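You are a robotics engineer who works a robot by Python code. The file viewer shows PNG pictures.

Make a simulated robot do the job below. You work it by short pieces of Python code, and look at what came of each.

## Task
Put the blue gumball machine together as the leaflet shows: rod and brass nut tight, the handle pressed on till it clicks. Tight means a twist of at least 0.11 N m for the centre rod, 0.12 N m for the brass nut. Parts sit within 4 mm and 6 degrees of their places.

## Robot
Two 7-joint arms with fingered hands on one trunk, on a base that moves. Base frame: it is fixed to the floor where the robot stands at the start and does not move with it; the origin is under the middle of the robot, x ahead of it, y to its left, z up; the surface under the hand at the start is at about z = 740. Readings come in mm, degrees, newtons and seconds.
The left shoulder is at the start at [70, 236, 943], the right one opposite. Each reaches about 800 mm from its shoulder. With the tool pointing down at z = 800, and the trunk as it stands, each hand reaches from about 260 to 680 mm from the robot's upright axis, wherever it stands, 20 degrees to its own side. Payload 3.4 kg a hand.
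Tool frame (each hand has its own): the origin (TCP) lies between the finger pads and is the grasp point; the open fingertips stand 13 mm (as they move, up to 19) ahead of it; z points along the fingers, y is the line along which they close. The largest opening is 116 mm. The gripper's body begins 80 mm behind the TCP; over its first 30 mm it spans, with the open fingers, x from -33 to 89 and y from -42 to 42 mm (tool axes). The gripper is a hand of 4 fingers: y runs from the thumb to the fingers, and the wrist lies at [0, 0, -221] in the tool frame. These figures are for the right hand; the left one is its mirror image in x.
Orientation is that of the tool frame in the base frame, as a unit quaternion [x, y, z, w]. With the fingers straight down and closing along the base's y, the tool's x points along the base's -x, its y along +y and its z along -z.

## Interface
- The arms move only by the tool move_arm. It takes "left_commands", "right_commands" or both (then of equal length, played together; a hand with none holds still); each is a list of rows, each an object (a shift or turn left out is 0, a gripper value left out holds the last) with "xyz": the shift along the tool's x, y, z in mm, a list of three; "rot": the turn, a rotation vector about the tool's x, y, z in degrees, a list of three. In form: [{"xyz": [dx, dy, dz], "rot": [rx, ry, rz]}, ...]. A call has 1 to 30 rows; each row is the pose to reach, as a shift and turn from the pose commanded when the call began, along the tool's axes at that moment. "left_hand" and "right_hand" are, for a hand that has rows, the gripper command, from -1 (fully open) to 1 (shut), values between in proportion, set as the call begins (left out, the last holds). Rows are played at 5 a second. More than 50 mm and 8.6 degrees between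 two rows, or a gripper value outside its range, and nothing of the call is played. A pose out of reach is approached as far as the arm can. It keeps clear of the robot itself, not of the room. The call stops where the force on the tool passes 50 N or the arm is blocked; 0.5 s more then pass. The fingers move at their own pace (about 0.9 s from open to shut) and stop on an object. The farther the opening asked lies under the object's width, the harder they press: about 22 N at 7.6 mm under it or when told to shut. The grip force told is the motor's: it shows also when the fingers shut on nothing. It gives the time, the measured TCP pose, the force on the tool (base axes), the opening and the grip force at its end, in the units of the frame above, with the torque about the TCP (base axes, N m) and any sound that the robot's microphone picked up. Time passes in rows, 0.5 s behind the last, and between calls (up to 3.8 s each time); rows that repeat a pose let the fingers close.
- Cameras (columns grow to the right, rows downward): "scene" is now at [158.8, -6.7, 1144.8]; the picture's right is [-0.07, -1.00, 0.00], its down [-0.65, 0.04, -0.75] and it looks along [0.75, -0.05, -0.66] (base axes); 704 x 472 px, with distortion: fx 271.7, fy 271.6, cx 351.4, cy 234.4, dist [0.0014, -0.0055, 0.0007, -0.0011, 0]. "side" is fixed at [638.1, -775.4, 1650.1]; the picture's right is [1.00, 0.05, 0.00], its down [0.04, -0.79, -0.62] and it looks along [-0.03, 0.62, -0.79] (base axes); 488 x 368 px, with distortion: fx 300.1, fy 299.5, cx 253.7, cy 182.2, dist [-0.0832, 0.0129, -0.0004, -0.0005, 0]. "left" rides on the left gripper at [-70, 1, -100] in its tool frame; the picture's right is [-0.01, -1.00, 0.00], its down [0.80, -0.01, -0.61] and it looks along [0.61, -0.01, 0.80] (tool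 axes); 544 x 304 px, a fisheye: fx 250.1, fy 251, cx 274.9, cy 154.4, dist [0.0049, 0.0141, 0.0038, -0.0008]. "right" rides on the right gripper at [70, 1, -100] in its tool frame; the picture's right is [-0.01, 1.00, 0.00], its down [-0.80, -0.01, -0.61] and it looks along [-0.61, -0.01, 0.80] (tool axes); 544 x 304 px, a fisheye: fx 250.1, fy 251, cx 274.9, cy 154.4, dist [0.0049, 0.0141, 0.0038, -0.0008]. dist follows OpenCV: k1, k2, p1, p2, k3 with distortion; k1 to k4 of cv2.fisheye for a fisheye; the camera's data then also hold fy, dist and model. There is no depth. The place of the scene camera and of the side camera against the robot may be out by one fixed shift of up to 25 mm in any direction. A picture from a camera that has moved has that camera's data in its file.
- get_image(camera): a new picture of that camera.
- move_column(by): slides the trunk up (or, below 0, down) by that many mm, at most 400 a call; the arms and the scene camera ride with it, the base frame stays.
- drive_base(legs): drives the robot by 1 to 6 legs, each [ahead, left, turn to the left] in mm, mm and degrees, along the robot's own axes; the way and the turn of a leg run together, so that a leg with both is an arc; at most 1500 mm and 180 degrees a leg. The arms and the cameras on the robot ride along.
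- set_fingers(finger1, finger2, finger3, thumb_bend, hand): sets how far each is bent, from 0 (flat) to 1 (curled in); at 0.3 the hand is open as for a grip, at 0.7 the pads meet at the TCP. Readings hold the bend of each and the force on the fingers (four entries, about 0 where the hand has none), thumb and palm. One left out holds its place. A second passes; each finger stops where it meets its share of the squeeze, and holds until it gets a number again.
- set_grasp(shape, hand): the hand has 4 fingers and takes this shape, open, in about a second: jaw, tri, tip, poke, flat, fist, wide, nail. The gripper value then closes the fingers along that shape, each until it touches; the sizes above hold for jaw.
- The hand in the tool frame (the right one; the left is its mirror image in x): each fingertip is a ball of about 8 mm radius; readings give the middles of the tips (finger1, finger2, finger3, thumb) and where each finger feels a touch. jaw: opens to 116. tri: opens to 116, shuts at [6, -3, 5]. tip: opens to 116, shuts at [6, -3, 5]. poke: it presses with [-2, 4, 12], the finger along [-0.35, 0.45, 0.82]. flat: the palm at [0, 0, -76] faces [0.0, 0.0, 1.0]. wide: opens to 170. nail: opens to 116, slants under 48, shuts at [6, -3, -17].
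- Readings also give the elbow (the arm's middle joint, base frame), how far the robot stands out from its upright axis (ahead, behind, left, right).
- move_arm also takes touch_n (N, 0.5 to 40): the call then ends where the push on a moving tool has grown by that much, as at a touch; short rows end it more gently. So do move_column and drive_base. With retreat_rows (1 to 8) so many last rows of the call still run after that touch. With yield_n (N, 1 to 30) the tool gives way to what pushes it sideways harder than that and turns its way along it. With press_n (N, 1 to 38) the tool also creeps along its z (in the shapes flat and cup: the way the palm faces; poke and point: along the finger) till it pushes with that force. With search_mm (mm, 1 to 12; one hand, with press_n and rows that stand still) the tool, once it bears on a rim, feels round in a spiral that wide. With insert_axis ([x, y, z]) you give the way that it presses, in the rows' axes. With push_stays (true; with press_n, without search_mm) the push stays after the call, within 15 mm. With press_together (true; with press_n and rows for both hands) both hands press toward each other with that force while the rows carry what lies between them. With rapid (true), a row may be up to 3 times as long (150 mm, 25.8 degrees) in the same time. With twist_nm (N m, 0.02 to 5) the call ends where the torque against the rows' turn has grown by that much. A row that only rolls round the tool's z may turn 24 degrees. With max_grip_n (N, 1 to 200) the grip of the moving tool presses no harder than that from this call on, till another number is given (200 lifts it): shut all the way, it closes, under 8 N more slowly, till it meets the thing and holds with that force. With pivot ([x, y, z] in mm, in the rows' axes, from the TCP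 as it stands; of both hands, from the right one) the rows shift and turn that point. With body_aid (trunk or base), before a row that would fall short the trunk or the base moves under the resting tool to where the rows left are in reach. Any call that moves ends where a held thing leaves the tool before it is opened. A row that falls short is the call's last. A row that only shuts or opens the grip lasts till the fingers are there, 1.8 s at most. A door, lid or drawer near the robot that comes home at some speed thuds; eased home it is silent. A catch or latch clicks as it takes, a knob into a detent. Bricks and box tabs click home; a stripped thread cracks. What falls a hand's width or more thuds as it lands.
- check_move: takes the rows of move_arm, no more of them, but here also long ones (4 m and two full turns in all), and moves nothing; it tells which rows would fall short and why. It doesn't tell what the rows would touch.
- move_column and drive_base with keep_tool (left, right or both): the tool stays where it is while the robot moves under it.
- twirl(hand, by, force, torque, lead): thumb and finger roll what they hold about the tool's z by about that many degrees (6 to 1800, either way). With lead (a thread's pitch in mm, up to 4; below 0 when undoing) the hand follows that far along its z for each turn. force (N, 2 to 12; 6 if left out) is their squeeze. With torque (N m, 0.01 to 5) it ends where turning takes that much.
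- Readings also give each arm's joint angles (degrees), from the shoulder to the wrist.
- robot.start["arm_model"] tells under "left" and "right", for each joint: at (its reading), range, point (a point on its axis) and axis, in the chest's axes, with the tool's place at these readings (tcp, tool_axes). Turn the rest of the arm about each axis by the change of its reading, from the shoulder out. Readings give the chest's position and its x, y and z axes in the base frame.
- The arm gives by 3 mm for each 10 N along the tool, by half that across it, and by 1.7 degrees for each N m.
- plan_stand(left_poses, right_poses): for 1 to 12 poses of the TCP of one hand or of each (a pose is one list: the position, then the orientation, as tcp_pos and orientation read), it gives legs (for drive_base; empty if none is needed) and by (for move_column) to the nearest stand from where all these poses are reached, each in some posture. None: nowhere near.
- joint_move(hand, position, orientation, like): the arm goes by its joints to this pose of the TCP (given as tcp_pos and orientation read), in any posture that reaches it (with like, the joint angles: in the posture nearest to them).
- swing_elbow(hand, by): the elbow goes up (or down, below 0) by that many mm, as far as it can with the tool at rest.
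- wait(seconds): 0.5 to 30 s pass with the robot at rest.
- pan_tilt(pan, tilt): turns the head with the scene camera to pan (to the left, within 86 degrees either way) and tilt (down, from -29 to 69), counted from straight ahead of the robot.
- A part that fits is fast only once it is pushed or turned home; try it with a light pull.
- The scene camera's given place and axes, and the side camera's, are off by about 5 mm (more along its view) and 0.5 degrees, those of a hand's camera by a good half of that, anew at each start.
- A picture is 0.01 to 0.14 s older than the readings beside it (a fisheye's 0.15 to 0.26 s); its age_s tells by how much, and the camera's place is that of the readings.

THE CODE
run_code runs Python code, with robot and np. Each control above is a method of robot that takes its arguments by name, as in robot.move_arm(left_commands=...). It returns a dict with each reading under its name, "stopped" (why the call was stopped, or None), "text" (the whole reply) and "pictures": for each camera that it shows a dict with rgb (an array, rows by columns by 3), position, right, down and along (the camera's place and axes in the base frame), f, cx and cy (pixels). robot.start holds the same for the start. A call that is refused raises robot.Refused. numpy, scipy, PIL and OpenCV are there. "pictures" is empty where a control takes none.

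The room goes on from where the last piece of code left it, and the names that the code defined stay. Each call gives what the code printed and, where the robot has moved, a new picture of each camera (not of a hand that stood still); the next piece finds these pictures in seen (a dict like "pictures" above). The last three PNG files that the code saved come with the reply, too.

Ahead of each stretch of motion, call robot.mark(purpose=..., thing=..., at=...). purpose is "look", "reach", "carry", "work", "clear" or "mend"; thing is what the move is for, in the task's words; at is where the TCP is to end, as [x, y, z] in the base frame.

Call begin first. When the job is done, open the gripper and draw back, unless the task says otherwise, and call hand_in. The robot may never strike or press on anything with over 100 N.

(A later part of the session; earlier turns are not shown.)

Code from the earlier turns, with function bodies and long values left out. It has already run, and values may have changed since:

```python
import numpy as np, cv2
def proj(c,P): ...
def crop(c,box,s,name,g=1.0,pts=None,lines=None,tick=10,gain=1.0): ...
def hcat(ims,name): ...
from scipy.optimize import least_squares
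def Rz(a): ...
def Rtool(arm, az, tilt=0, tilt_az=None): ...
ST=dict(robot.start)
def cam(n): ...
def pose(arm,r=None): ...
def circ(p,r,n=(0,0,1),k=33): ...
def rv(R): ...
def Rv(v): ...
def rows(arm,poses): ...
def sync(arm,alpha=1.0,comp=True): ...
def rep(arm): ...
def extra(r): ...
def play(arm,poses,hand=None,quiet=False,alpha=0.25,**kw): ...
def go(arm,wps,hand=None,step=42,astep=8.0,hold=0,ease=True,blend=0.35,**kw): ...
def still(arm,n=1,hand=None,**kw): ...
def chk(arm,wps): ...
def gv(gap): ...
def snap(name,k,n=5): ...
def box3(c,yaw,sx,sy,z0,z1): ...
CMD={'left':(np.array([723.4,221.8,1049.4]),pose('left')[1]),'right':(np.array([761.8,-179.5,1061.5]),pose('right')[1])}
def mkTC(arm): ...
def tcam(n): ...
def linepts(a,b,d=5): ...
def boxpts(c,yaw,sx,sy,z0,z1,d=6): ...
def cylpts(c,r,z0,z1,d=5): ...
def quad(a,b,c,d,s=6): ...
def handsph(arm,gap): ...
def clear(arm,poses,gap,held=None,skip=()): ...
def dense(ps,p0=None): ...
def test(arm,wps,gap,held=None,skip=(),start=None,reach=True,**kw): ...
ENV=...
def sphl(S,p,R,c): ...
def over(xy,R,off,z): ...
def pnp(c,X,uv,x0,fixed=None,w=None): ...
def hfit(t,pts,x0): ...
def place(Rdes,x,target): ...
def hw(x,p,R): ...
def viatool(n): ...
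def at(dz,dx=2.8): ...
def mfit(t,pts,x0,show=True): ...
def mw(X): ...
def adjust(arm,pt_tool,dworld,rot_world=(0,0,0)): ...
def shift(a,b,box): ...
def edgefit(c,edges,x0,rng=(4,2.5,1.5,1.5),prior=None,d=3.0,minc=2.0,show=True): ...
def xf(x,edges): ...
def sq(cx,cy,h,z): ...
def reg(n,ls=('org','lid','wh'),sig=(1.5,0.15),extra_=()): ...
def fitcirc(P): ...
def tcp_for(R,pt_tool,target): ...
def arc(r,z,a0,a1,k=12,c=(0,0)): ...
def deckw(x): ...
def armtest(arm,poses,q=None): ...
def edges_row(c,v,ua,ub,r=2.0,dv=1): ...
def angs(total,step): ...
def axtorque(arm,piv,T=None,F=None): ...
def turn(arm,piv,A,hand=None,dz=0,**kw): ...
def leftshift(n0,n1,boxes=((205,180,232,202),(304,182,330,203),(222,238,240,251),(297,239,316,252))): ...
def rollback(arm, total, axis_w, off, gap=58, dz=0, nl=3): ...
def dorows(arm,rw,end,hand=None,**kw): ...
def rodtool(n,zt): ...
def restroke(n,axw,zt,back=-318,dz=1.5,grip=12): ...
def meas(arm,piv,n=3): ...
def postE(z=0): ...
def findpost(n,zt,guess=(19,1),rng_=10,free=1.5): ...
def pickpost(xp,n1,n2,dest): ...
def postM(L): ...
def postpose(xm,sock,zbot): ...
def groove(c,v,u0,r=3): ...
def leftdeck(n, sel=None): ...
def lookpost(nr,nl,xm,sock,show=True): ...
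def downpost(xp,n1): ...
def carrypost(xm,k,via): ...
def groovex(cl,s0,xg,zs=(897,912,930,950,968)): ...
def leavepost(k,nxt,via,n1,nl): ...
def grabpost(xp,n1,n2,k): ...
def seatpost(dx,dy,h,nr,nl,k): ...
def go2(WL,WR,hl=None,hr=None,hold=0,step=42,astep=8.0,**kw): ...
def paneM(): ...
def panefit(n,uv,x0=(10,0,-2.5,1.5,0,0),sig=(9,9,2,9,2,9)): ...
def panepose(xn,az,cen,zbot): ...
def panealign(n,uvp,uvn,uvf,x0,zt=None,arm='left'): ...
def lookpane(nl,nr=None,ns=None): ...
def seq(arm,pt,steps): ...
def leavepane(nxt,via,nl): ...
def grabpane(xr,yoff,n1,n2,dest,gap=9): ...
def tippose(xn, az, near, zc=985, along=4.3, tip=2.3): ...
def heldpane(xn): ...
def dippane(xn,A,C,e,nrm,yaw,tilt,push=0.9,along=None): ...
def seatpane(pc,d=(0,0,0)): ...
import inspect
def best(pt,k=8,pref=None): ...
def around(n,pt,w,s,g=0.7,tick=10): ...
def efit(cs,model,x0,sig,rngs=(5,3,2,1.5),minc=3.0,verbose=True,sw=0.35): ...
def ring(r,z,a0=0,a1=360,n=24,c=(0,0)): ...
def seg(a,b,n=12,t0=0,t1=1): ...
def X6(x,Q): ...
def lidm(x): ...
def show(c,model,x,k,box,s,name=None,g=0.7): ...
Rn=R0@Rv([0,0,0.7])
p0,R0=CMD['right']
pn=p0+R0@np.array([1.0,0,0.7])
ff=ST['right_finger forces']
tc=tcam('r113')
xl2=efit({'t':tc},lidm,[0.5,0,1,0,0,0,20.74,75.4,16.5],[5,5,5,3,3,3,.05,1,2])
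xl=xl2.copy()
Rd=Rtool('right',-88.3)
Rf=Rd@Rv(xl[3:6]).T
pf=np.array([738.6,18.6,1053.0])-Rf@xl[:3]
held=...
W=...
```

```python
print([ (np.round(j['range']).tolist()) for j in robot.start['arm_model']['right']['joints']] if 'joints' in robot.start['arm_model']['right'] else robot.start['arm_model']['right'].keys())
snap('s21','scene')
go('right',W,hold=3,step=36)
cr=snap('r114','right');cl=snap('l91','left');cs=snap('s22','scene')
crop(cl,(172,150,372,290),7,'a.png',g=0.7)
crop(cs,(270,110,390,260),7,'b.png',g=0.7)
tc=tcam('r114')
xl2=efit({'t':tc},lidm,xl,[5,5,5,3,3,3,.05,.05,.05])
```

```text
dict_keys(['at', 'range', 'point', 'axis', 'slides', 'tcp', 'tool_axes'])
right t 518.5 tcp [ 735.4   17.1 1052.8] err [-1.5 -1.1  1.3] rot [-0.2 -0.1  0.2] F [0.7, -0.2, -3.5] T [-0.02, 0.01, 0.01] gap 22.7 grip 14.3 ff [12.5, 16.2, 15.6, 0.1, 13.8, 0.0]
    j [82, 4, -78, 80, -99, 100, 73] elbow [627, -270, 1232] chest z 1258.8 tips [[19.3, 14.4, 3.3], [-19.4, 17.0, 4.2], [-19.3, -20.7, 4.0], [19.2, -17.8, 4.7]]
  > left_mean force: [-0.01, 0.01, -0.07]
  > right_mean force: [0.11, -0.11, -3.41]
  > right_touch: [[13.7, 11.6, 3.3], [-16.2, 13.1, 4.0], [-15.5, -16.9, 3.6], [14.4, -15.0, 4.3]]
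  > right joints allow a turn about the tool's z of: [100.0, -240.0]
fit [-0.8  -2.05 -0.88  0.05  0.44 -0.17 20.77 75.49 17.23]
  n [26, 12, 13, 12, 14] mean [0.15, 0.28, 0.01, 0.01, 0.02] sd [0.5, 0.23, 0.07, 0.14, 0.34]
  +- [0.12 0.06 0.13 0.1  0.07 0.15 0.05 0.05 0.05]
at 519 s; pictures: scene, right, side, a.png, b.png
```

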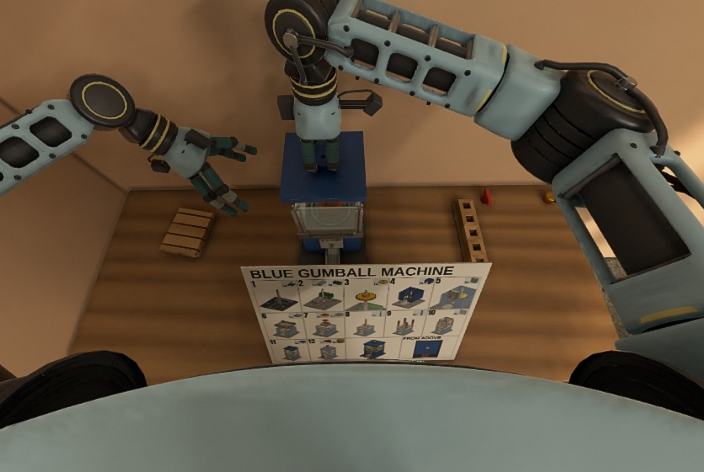

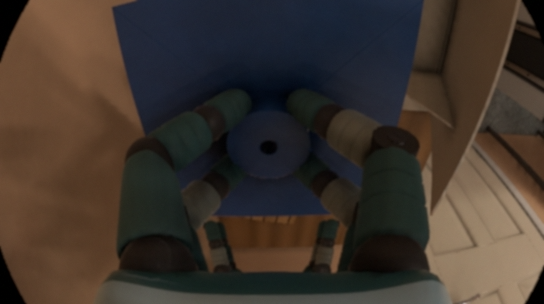

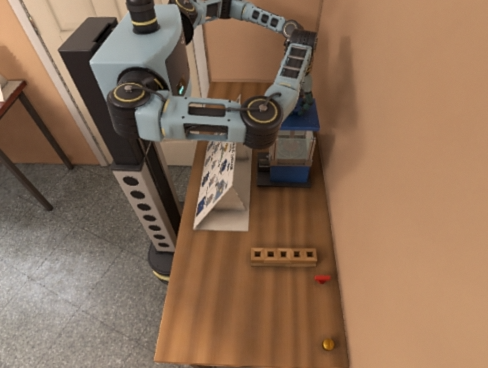

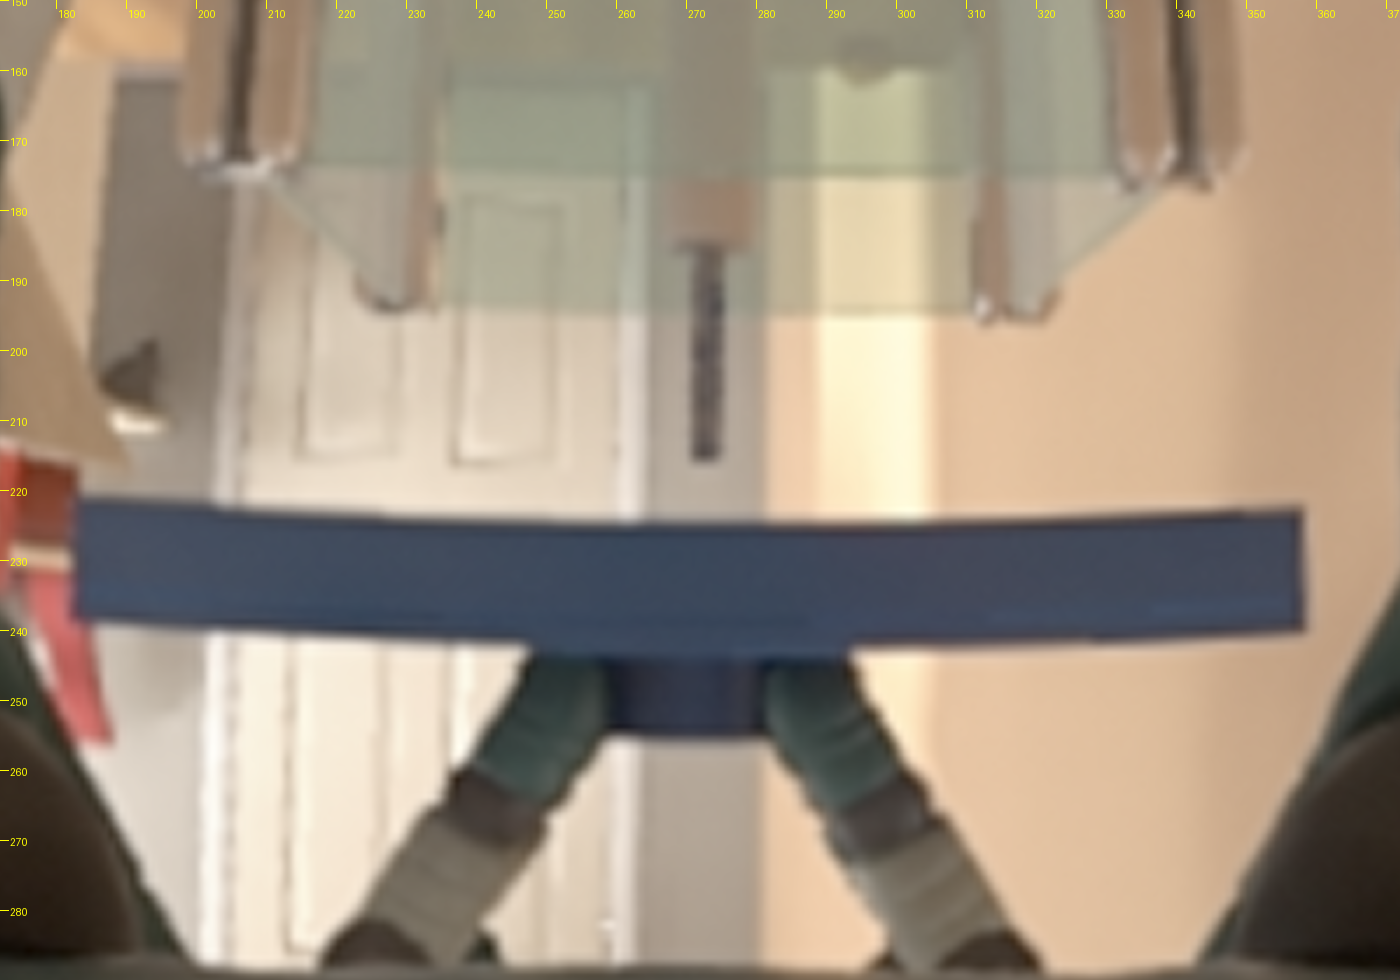

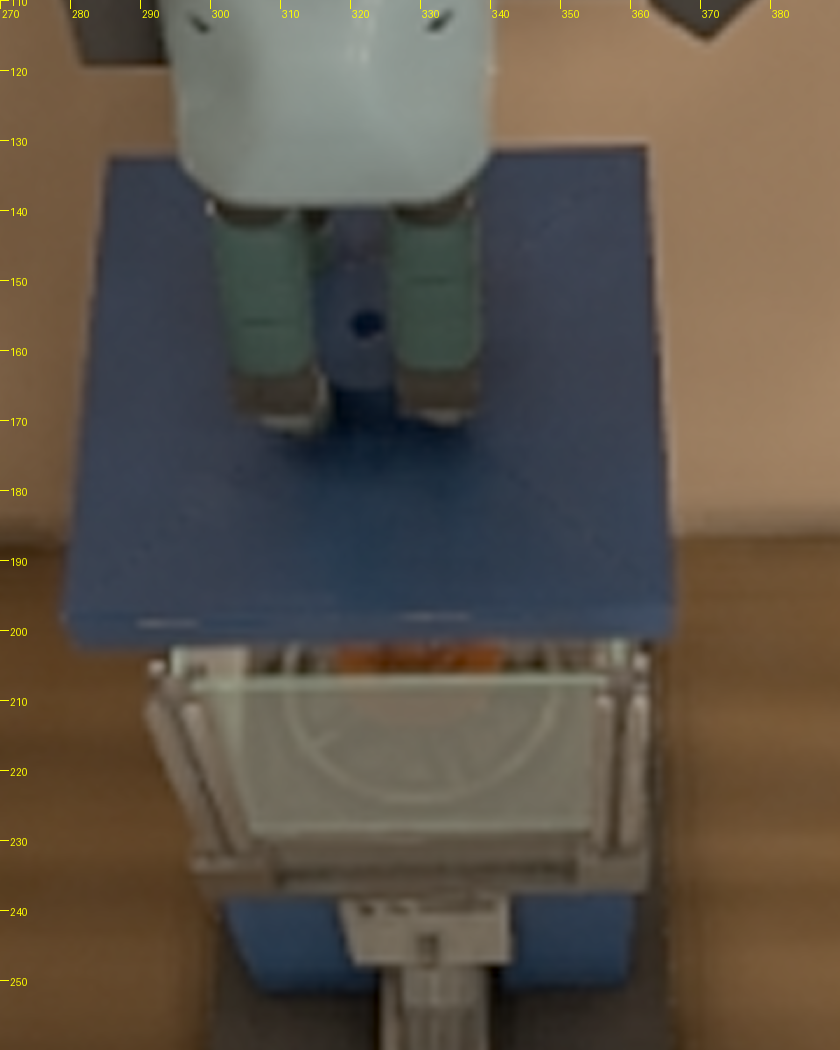

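```python
print(np.round(robot.start['arm_model']['right']['range']).tolist())
MR=Rz(1.7) if np.ndim(Rz(1.7))==2 else None
def M(Q): return np.array(Q,float)@MR.T+[738.6,18.6,0]
def adj(c,x):
    d=dict(c);Rr=Rv(x[3:6])
    for k in('right','down','along'):d[k]=Rr@np.array(c[k])
    d['position']=np.array(c['position'])+x[:3];return d
cl=cam('l91');cs=cam('s22');cs0=cam('s21')
ptsL=M([(0,0,1009.5),(0,0,974.5),(-61.6,69.6,978),(61.6,69.6,978),(-61.6,-53.6,978),(61.6,-53.6,978)])
print(proj(cl,ptsL).round(1))
ptsS=M([(-61.6,61.6,978),(-61.6,-61.6,978),(0,0,1009.5),(61.6,61.6,978),(61.6,-61.6,978)])
print(proj(cs,ptsS).round(1),proj(cs0,ptsS).round(1))
hcat([crop(cs0,(285,145,370,225),10,None,g=0.7,pts=ptsS),crop(cs,(285,145,370,225),10,None,g=0.7,pts=ptsS)],'a.png')
crop(cl,(172,60,372,260),6,'b.png',g=0.7,pts=ptsL)
```

```text
[[-66.0, 170.0], [-23.0, 147.0], [-147.0, 147.0], [2.0, 144.0], [-164.0, 164.0], [-115.0, 115.0], [-172.0, 172.0]]
[[272.6 216. ]
 [273.  185.6]
 [205.  173.4]
 [341.3 175.4]
 [228.1 194.3]
 [317.7 195.6]]
[[294.6 207. ]
 [358.2 205.7]
 [325.5 170.3]
 [298.1 156.4]
 [356.2 155.3]] [[293.5 206.4]
 [357.2 205.1]
 [324.4 169.7]
 [297.1 155.9]
 [355.2 154.8]]
at 519 s; pictures: a.png, b.png
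```

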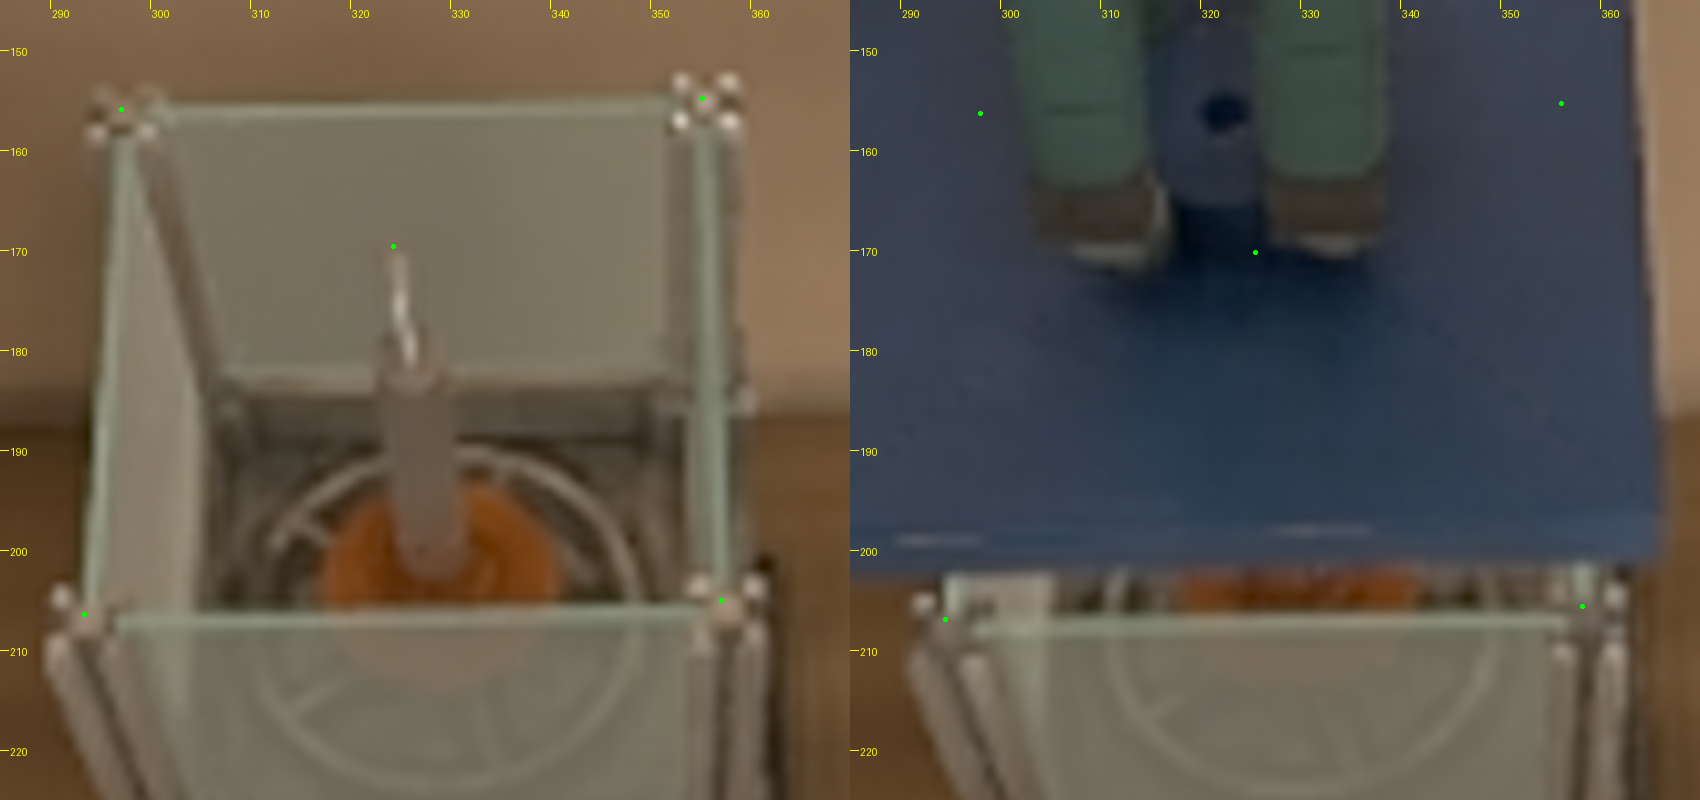

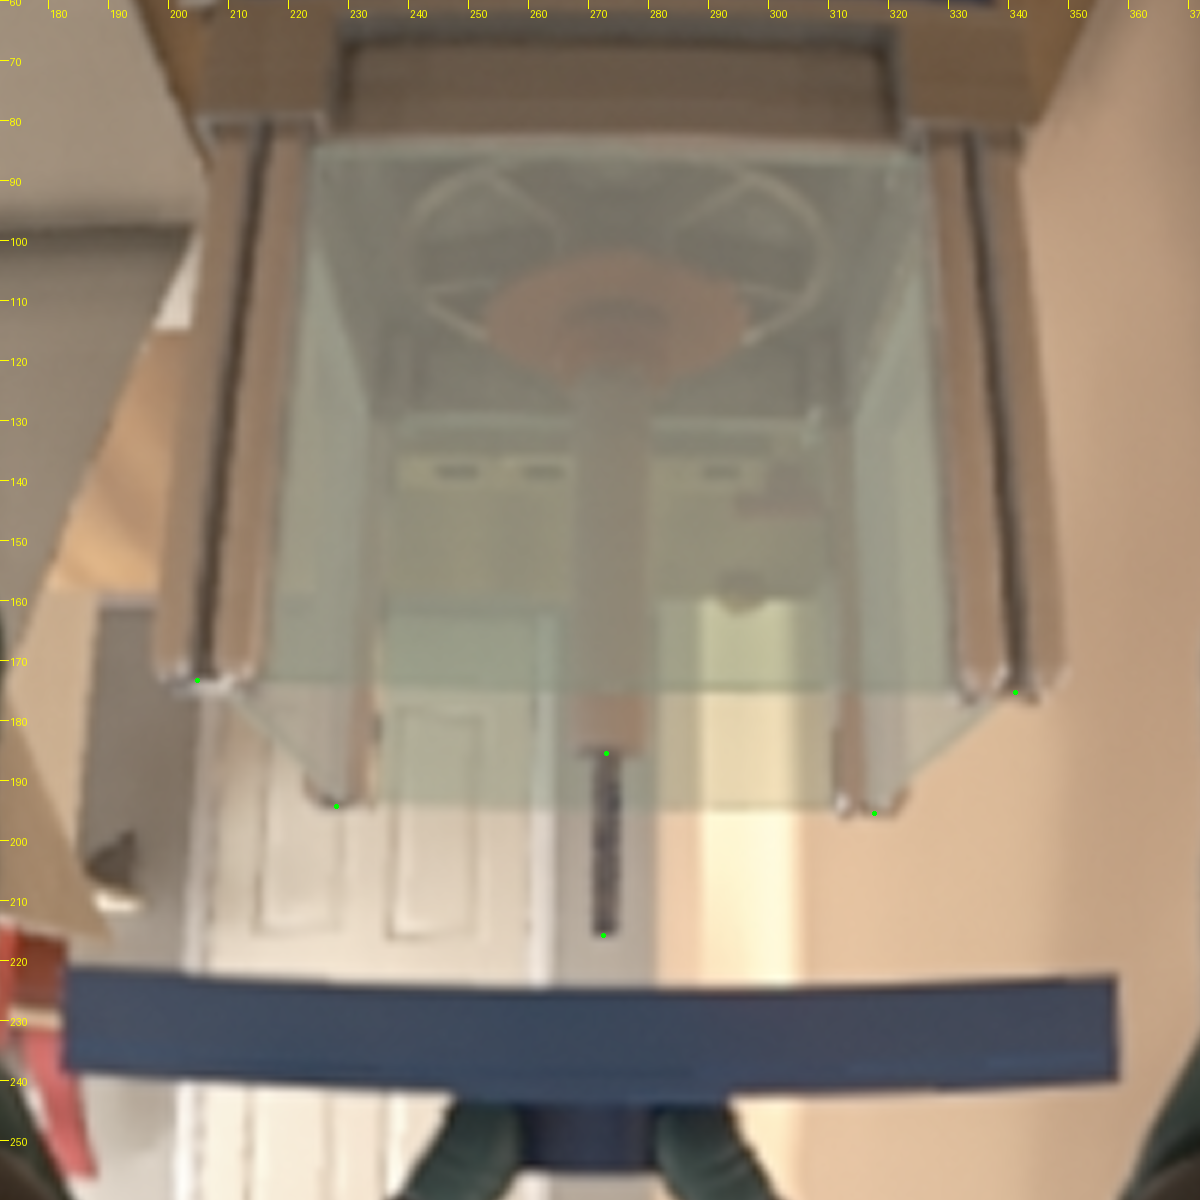

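```python
def lidw(x):
    a=x[6];d=-x[7];b=-x[8]
    EL=[seg((-a,a,d),(a,a,d),8,.03,.3),seg((-a,a,d),(a,a,d),8,.7,.97),seg((-a,a,b),(a,a,b),20,.03,.97),seg((-a,a,d),(-a,a,b),6,.2,.8),seg((a,a,d),(a,a,b),6,.2,.8),seg((-8,20,0),(8,20,0),5)]
    ES=[seg((-a,a,d),(a,a,d),14,.05,.95),seg((-a,-a,d),(a,-a,d),14,.05,.95),seg((a,a,d),(a,-a,d),4,.02,.1),seg((a,a,d),(a,-a,d),6,.75,.97),seg((-a,a,b),(-a,-a,b),14,.05,.95),ring(4.1,0,0,360,12)]
    return [('l',X6(x,Q)) for Q in EL]+[('s',X6(x,Q)) for Q in ES]
p,R=pose('right');o=p+R@xl2[:3];print(o)
xw=efit({'l':cl,'s':cs},lidw,[o[0],o[1],o[2],0,0,1.7,75.5,17.2,32],[5,5,5,2,2,2,.5,1,2])
hcat([show(cl,lidw,xw,'l',(172,150,372,290),5),show(cs,lidw,xw,'s',(270,110,390,250),5)],'a.png')
```

```text
[ 737.43   17.96 1053.67]
fit [ 736.88   19.92 1052.44    0.71    0.32    1.93   75.1    16.49   32.01]
  n [8, 8, 20, 6, 6, 5, 14, 14, 4, 6, 11, 12] mean [0.1, -0.05, -0.1, -0.32, -0.09, -0.11, 0.05, -0.0, -0.61, 0.23, -0.32, -0.0] sd [0.13, 0.09, 0.19, 0.15, 0.05, 0.08, 0.12, 0.12, 0.07, 0.16, 0.42, 0.18]
  +- [0.17 0.14 0.18 0.22 0.07 0.16 0.07 0.27 0.27]
at 519 s; pictures: a.png
```

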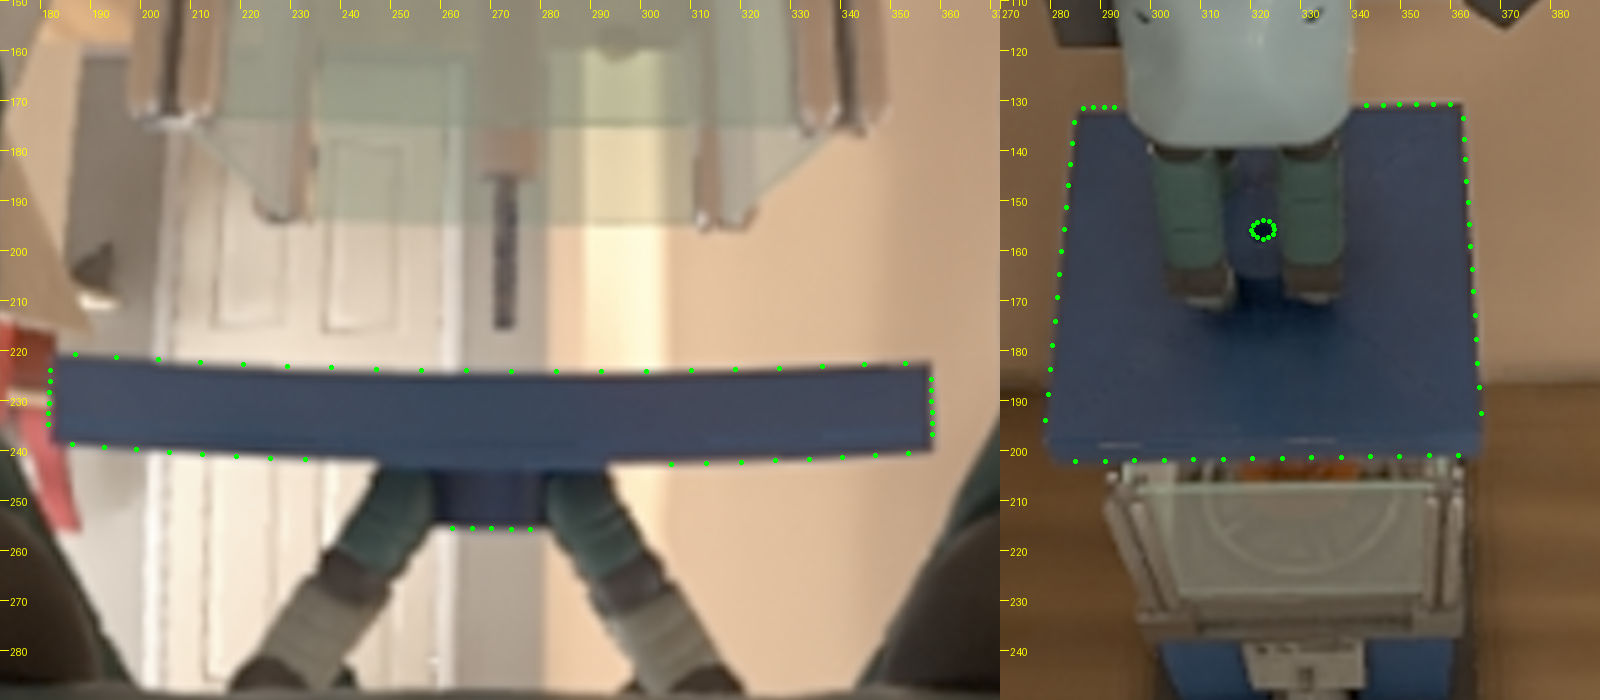

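```python
pl=xl2[:3]+[0,0,21]
ps=seq('right',pl,[((1.9,-1.5,-10),(-0.35,-0.3,-0.2),2),((0,0,-9),(0,0,0),2),((0,0,-9),(0,0,0),3),((0,0,-30),(0,0,0),8)])
r=play('right',ps,touch_n=2.5)
cr=snap('r115','right');cl=snap('l92','left');cs=snap('s23','scene')
hcat([crop(cl,(172,130,372,270),5,None,g=0.7),crop(cr,(212,90,332,210),5.83,None,g=0.6)],'a.png')
```

```text
right t 522.3 tcp [737.3  16.7 996.5] err [-1.   0.1  2.7] rot [-0.1  0.   0.3] F [0.2, -0.1, -3.1] T [0.0, 0.02, 0.02] gap 22.8 grip 14.0 ff [12.7, 17.7, 17.2, 0.0, 16.7, 0.0]
    j [78, 5, -82, 80, -103, 94, 72] elbow [625, -271, 1204] chest z 1258.7 tips [[19.3, 14.4, 3.3], [-19.4, 17.0, 4.2], [-19.3, -20.7, 4.0], [19.2, -17.8, 4.7]]
STOPPED: stopped in row 15 (right hand): the force on the tool changed by as much as was asked; the commanded pose now lies on the row's line, as far along as the tool got
  > right_touch: [[14.8, 11.0, 3.9], [-16.5, 13.0, 3.7], [-15.7, -16.6, 4.6], [14.5, -15.2, 4.1]]
  > right joints allow a turn about the tool's z of: [100.0, -240.0]
at 522 s; pictures: scene, right, side, a.png
```

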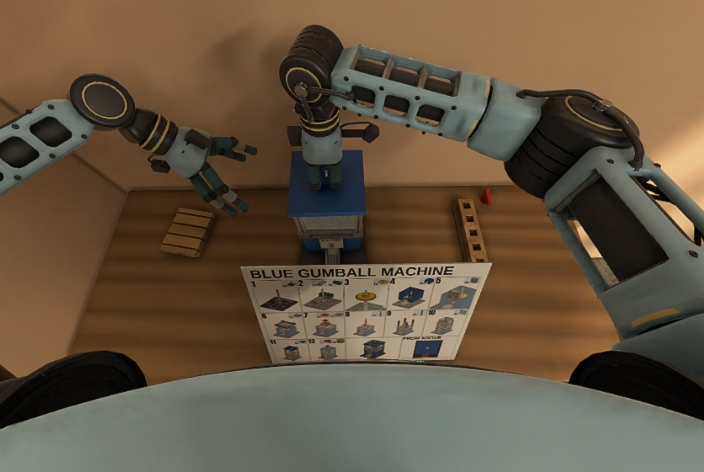

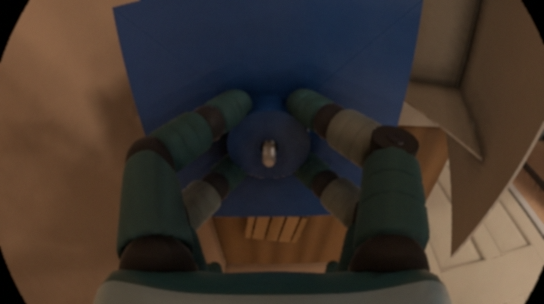

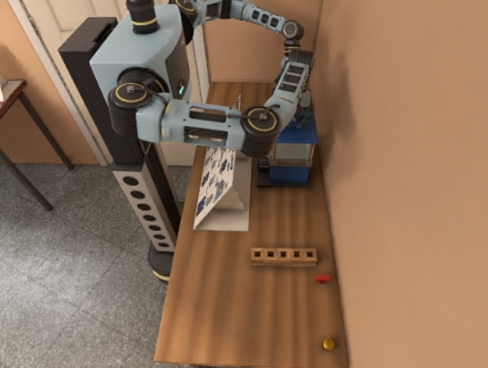

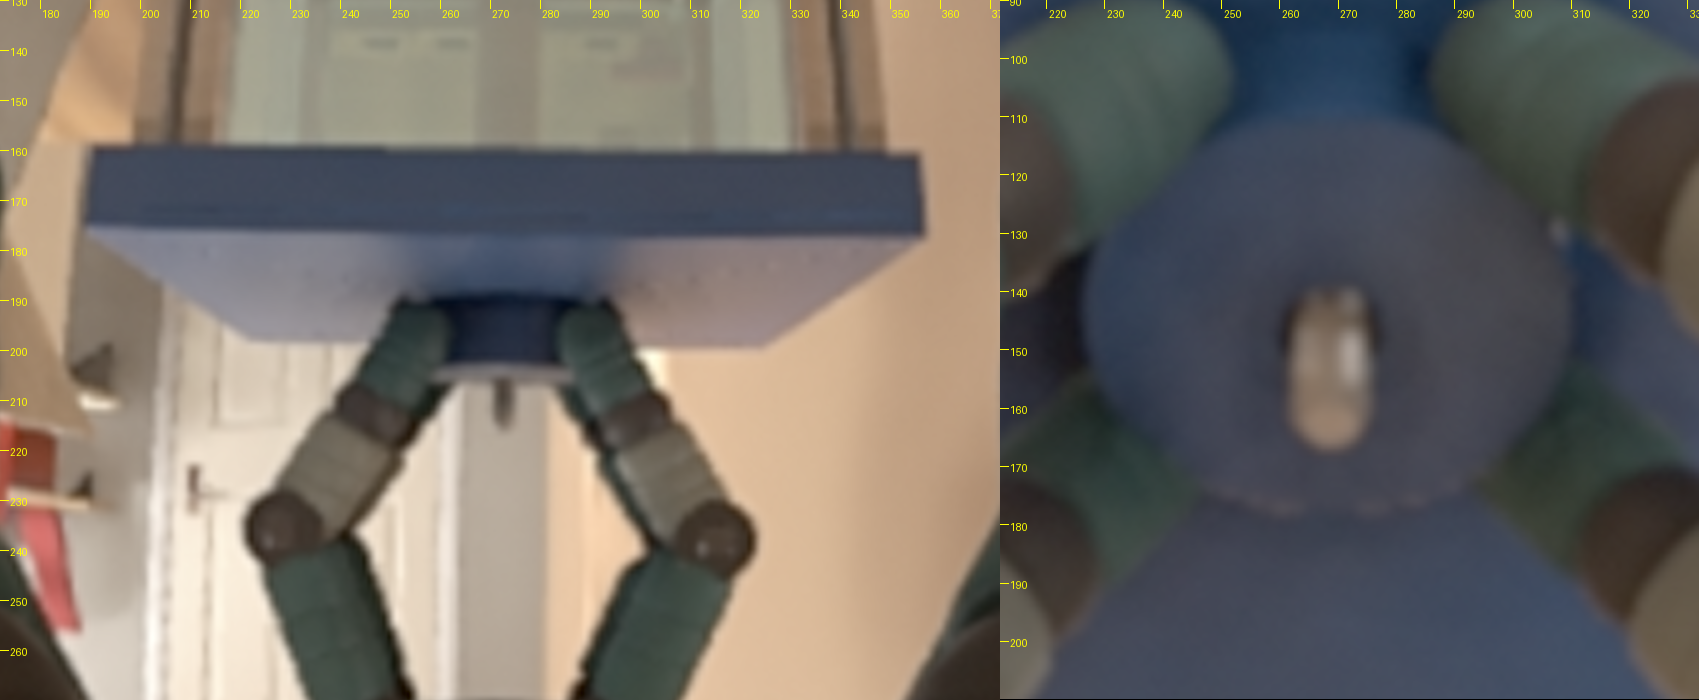

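```python
for o in best((838,-428,755),16): print(o)
hcat([around('r112',(838,-428,755),25,10),around('r113',(838,-428,755),25,10),around('r3',(838,-428,755),31,8)],'a.png')
hcat([around('r48',(838,-428,755),31,8),around('r51',(838,-428,755),31,8),around('r5',(838,-428,755),41,6)],'b.png')
```

```text
(np.float64(0.79), 'r49', [176.0, 114.0], [0.44, -0.36, -0.82])
(np.float64(0.79), 'r50', [178.0, 112.0], [0.44, -0.35, -0.83])
(np.float64(0.85), 'r4', [209.0, 245.0], [0.33, 0.8, -0.51])
(np.float64(0.85), 'r5', [211.0, 245.0], [0.32, 0.8, -0.51])
(np.float64(1.02), 'r48', [200.0, 81.0], [0.34, -0.27, -0.9])
(np.float64(1.02), 'r51', [201.0, 81.0], [0.34, -0.27, -0.9])
(np.float64(1.07), 'r3', [225.0, 175.0], [0.25, 0.64, -0.73])
(np.float64(1.25), 'r112', [79.0, 233.0], [0.79, 0.48, -0.37])
(np.float64(1.3), 'r113', [89.0, 215.0], [0.77, 0.47, -0.44])
(np.float64(1.36), 'r111', [102.0, 186.0], [0.72, 0.44, -0.54])
(np.float64(1.47), 'r12', [42.0, 79.0], [0.78, 0.04, -0.62])
(np.float64(1.98), 'r92', [509.0, 46.0], [-0.04, -0.78, -0.63])
(np.float64(2.0), 'r2', [140.0, 84.0], [0.29, -0.5, -0.82])
(np.float64(2.08), 'r91', [496.0, 38.0], [-0.03, -0.74, -0.67])
(np.float64(2.1), 'l10', [16.0, 123.0], [0.35, -0.84, -0.42])
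(np.float64(2.11), 'l89', [66.0, 120.0], [0.35, -0.73, -0.59])
at 522 s; pictures: a.png, b.png
```

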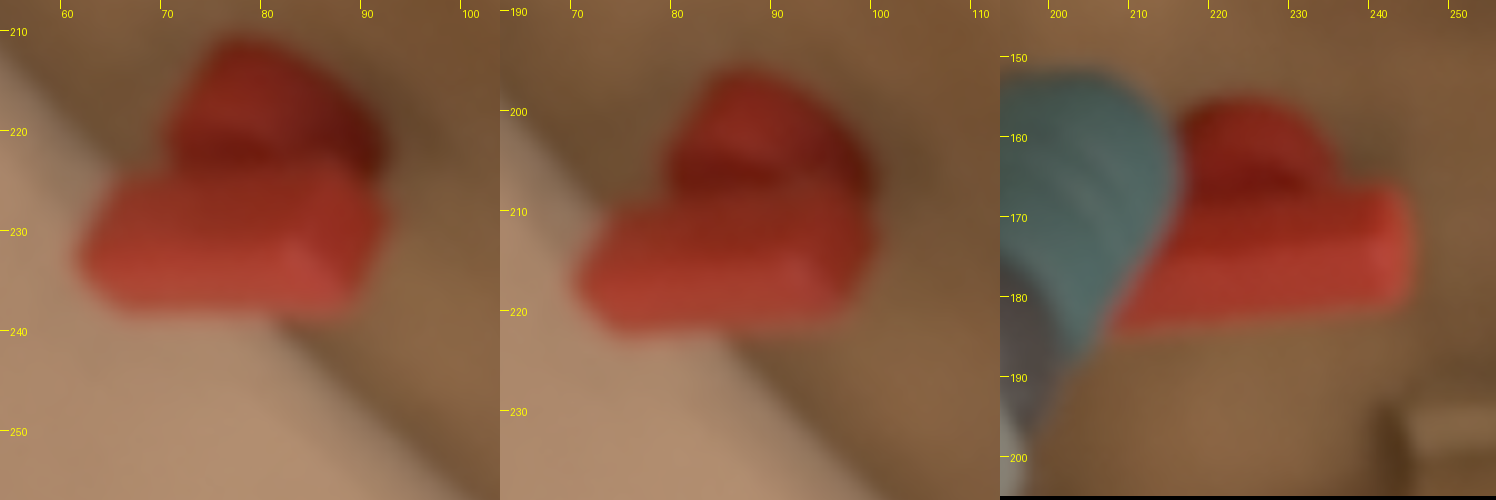

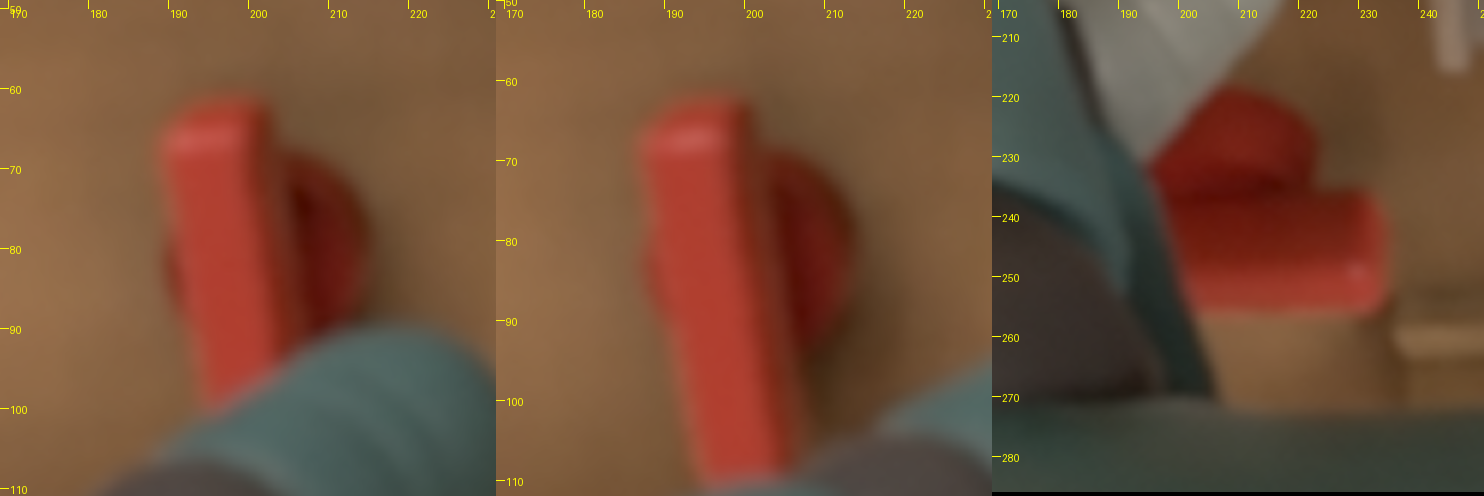

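```python
import cv2
from scipy.spatial import ConvexHull
def redmap(im):
    f=im.astype(float)+3;return (f[...,0]-f[...,1])/(f[...,0]+f[...,1])
def outline(c,uv,w,thr=None,fn=redmap,occl=0.12,up=6):
    u0,v0=int(max(0,uv[0]-w)),int(max(0,uv[1]-w));im=c['rgb'][v0:v0+2*w,u0:u0+2*w]
    big=cv2.resize(im.astype(np.float32),None,fx=up,fy=up,interpolation=cv2.INTER_CUBIC).clip(0,255)
    m=fn(big)
    if thr is None: thr=(np.percentile(m,97)+np.median(m))/2-0.02
    cs_,_=cv2.findContours((m>thr).astype(np.uint8),cv2.RETR_EXTERNAL,cv2.CHAIN_APPROX_NONE)
    ct=max(cs_,key=cv2.contourArea)[:,0,:]
    lo=cv2.erode(m.astype(np.float32),np.ones((5*up,5*up),np.uint8))
    ok=lo[ct[:,1],ct[:,0]]>occl
    pts=(ct[ok][::up]+0.5)/up-0.5+[u0,v0];return pts
def sdhull(P2,q):
    h=ConvexHull(P2);V_=P2[h.vertices];a=V_;b=np.roll(V_,-1,0);d=b-a
    t=np.clip(((q[:,None]-a)*d).sum(2)/(d*d).sum(1),0,1);dist=np.linalg.norm(q[:,None]-a-t[...,None]*d,axis=2).min(1)
    ins=(q@h.equations[:,:2].T+h.equations[:,2]).max(1)<0;return np.where(ins,-dist,dist)
def hparts(d,ch=0.9):
    rh,hh,Lb,tb,hb=d   # own axes: origin at the socket's mouth, z toward the bar, x along the bar
    hub=np.r_[ring(rh,0,n=36),ring(rh,hh,n=36)]
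    bar=[]
    for sx in(-1,1):
        for sy in(-1,1):
            for z,sz in((hh,-1),(hh+hb,1)):
                c_=np.array([sx*Lb/2,sy*tb/2,z]);s_=np.array([sx,sy,sz])*ch
                for k in range(3): m=np.ones(3);m[k]=0;bar.append(c_-s_*m)
    return hub,np.array(bar)
names=['r49','r4','r5','r48','r51','r3','r112','r113','r12']
CS={n:cam(n) for n in names}
OL={n:outline(CS[n],proj(CS[n],np.array([[838,-428,755.]]))[0],34) for n in names}
def res(x):
    out=[];Rr=Rz(x[2]);hub,bar=hparts(x[3:8])
    for i,n in enumerate(names):
        q=OL[n]-x[8+2*i:10+2*i];c=CS[n]
        sd=np.minimum(*[sdhull(proj(c,Q@Rr.T+[x[0],x[1],738.5]),q) for Q in(hub,bar)]);out.append(sd/0.4)
    return np.concatenate(out+[x[8:]/1.5])
sol=least_squares(res,np.r_[838,-428,5,12,15,46,10,14,np.zeros(2*len(names))],loss='soft_l1');xh=sol.x
print(xh[:8].round(2),xh[8:].round(1))
def hshow(n,i):
    c=CS[n];hub,bar=hparts(xh[3:8]);Q=np.r_[hub,bar]@Rz(xh[2]).T+[xh[0],xh[1],738.5]
    c2=dict(c);c2['cx']=c['cx']+xh[8+2*i];c2['cy']=c['cy']+xh[9+2*i];u,v=proj(c2,Q).mean(0)
    return crop(c2,(int(u-30),int(v-30),int(u+30),int(v+30)),7,None,g=0.7,pts=Q)
hcat([hshow(n,names.index(n)) for n in('r4','r51','r112','r12')],'a.png')
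```

```text
[ 841.52 -430.06    2.92   12.37   12.81   46.07   11.07   12.64] [ 0.9 -2.1  1.3 -1.4  0.2 -0.4  1.1  0.5 -0.7  1.   1.3  0.2  1.3 -2.5  0.2 -0.6  0.7 -0.3]
at 522 s; pictures: a.png
```

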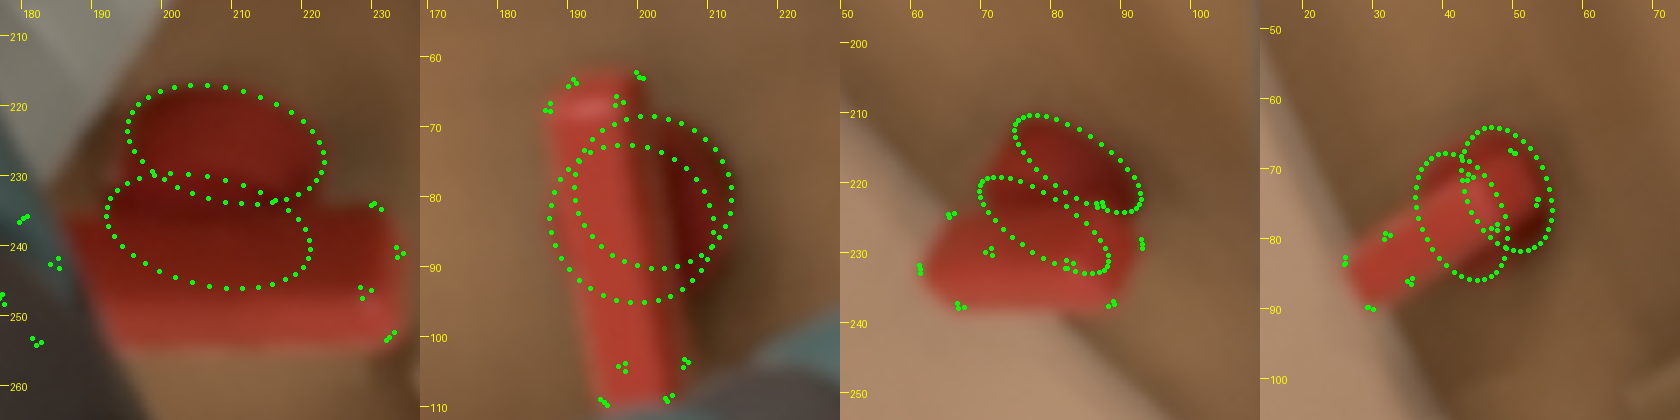

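```python
Lf=ENV['leaflet'];print(Lf.shape)
for y0 in(64,-183):
    m=(np.abs(Lf[:,1]-y0)<6)
    for z0 in(745,780,820,860,900,940,980):
        mm=m&(np.abs(Lf[:,2]-z0)<6);print(y0,z0,Lf[mm][:,0].max().round(0) if mm.any() else None,end=' | ')
    print()
crop(cam('l92'),(30,0,260,260),4.5,'a.png',g=0.6,pts=Lf[(Lf[:,0]>500)][::3])
crop(cam('s23'),(270,15,400,225),5,'b.png',g=0.6)
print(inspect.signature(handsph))
h=handsph('right',26) if len(inspect.signature(handsph).parameters)>1 else None
print(h)
```

```text
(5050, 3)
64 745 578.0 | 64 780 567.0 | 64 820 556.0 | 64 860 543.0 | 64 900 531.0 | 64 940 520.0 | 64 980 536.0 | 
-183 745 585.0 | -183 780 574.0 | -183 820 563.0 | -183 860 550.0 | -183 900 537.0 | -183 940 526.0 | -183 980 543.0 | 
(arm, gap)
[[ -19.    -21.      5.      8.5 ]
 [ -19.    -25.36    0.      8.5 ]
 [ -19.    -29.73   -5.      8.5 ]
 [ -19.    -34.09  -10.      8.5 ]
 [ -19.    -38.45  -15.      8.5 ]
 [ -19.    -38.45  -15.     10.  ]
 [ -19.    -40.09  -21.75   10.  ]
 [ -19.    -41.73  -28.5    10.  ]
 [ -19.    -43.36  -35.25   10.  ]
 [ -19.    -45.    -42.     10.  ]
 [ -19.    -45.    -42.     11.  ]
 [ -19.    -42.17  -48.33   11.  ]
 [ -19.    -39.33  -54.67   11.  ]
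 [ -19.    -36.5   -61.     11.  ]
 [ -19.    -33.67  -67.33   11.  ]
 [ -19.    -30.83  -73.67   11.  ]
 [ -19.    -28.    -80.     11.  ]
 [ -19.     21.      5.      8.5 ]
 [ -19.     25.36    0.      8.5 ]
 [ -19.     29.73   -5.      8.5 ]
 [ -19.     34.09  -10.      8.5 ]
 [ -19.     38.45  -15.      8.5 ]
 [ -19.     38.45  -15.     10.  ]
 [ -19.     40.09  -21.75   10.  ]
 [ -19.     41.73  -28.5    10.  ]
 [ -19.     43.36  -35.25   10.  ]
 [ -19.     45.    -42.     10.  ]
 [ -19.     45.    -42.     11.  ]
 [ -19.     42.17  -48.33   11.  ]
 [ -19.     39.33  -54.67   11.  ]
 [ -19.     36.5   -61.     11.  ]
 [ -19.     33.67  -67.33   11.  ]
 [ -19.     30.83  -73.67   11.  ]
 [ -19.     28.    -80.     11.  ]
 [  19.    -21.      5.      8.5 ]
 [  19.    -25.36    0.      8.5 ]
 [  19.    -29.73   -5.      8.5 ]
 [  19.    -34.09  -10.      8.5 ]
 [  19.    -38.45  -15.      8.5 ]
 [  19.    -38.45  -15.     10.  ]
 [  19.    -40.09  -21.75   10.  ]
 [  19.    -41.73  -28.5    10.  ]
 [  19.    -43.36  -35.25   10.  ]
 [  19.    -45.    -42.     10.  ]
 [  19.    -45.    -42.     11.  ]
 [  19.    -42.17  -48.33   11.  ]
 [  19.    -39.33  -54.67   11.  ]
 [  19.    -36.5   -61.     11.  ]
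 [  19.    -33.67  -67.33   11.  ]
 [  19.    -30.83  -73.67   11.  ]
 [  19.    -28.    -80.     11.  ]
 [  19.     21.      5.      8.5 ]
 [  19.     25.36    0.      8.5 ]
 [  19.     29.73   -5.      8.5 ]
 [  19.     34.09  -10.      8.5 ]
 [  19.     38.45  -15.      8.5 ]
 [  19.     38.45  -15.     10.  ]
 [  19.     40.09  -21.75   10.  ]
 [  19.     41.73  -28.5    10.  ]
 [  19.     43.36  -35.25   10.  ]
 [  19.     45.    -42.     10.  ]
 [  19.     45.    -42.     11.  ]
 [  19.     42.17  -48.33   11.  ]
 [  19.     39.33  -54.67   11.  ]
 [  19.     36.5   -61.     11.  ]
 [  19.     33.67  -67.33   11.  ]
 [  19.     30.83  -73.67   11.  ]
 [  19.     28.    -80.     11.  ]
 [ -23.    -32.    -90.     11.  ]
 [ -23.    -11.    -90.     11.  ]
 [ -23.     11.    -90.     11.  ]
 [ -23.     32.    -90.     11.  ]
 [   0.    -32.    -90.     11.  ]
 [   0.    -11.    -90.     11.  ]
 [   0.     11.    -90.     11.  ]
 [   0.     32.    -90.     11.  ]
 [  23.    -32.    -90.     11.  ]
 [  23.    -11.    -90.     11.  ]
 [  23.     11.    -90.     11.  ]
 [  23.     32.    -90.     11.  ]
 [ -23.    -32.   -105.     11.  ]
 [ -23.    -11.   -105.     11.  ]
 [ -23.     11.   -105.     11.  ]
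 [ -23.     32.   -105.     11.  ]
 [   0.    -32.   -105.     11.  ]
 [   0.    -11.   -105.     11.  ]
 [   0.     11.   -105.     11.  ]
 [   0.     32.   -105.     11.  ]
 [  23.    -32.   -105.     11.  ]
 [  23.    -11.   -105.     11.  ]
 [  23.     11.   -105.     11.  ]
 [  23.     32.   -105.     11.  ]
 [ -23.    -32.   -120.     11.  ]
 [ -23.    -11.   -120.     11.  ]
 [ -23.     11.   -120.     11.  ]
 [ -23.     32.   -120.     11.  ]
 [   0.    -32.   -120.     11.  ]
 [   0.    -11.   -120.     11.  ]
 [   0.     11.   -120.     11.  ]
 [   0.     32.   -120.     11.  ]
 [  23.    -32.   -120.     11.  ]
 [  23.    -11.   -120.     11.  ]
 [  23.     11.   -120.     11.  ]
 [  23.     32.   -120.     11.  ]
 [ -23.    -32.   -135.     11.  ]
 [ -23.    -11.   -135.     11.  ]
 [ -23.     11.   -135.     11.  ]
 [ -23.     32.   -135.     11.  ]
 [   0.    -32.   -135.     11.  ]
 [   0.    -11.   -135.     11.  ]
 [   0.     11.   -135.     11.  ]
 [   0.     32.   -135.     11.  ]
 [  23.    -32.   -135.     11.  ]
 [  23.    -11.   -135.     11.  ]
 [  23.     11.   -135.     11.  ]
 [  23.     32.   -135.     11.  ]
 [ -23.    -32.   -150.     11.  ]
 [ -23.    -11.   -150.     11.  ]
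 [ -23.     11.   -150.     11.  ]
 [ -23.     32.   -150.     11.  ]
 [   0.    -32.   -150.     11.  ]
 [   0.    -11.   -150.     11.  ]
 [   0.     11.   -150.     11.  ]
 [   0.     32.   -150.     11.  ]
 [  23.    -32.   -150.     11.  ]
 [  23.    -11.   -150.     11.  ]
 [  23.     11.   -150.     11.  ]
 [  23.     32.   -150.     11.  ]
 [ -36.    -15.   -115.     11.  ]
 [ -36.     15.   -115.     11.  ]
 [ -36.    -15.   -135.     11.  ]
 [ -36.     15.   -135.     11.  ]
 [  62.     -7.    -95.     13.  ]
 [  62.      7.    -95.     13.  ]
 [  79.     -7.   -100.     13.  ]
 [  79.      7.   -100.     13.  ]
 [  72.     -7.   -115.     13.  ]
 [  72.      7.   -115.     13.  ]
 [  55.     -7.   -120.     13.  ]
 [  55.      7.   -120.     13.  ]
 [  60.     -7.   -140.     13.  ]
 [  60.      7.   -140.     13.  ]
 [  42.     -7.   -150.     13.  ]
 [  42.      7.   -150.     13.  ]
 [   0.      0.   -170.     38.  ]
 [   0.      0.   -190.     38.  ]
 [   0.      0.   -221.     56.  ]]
at 522 s; pictures: a.png, b.png
```

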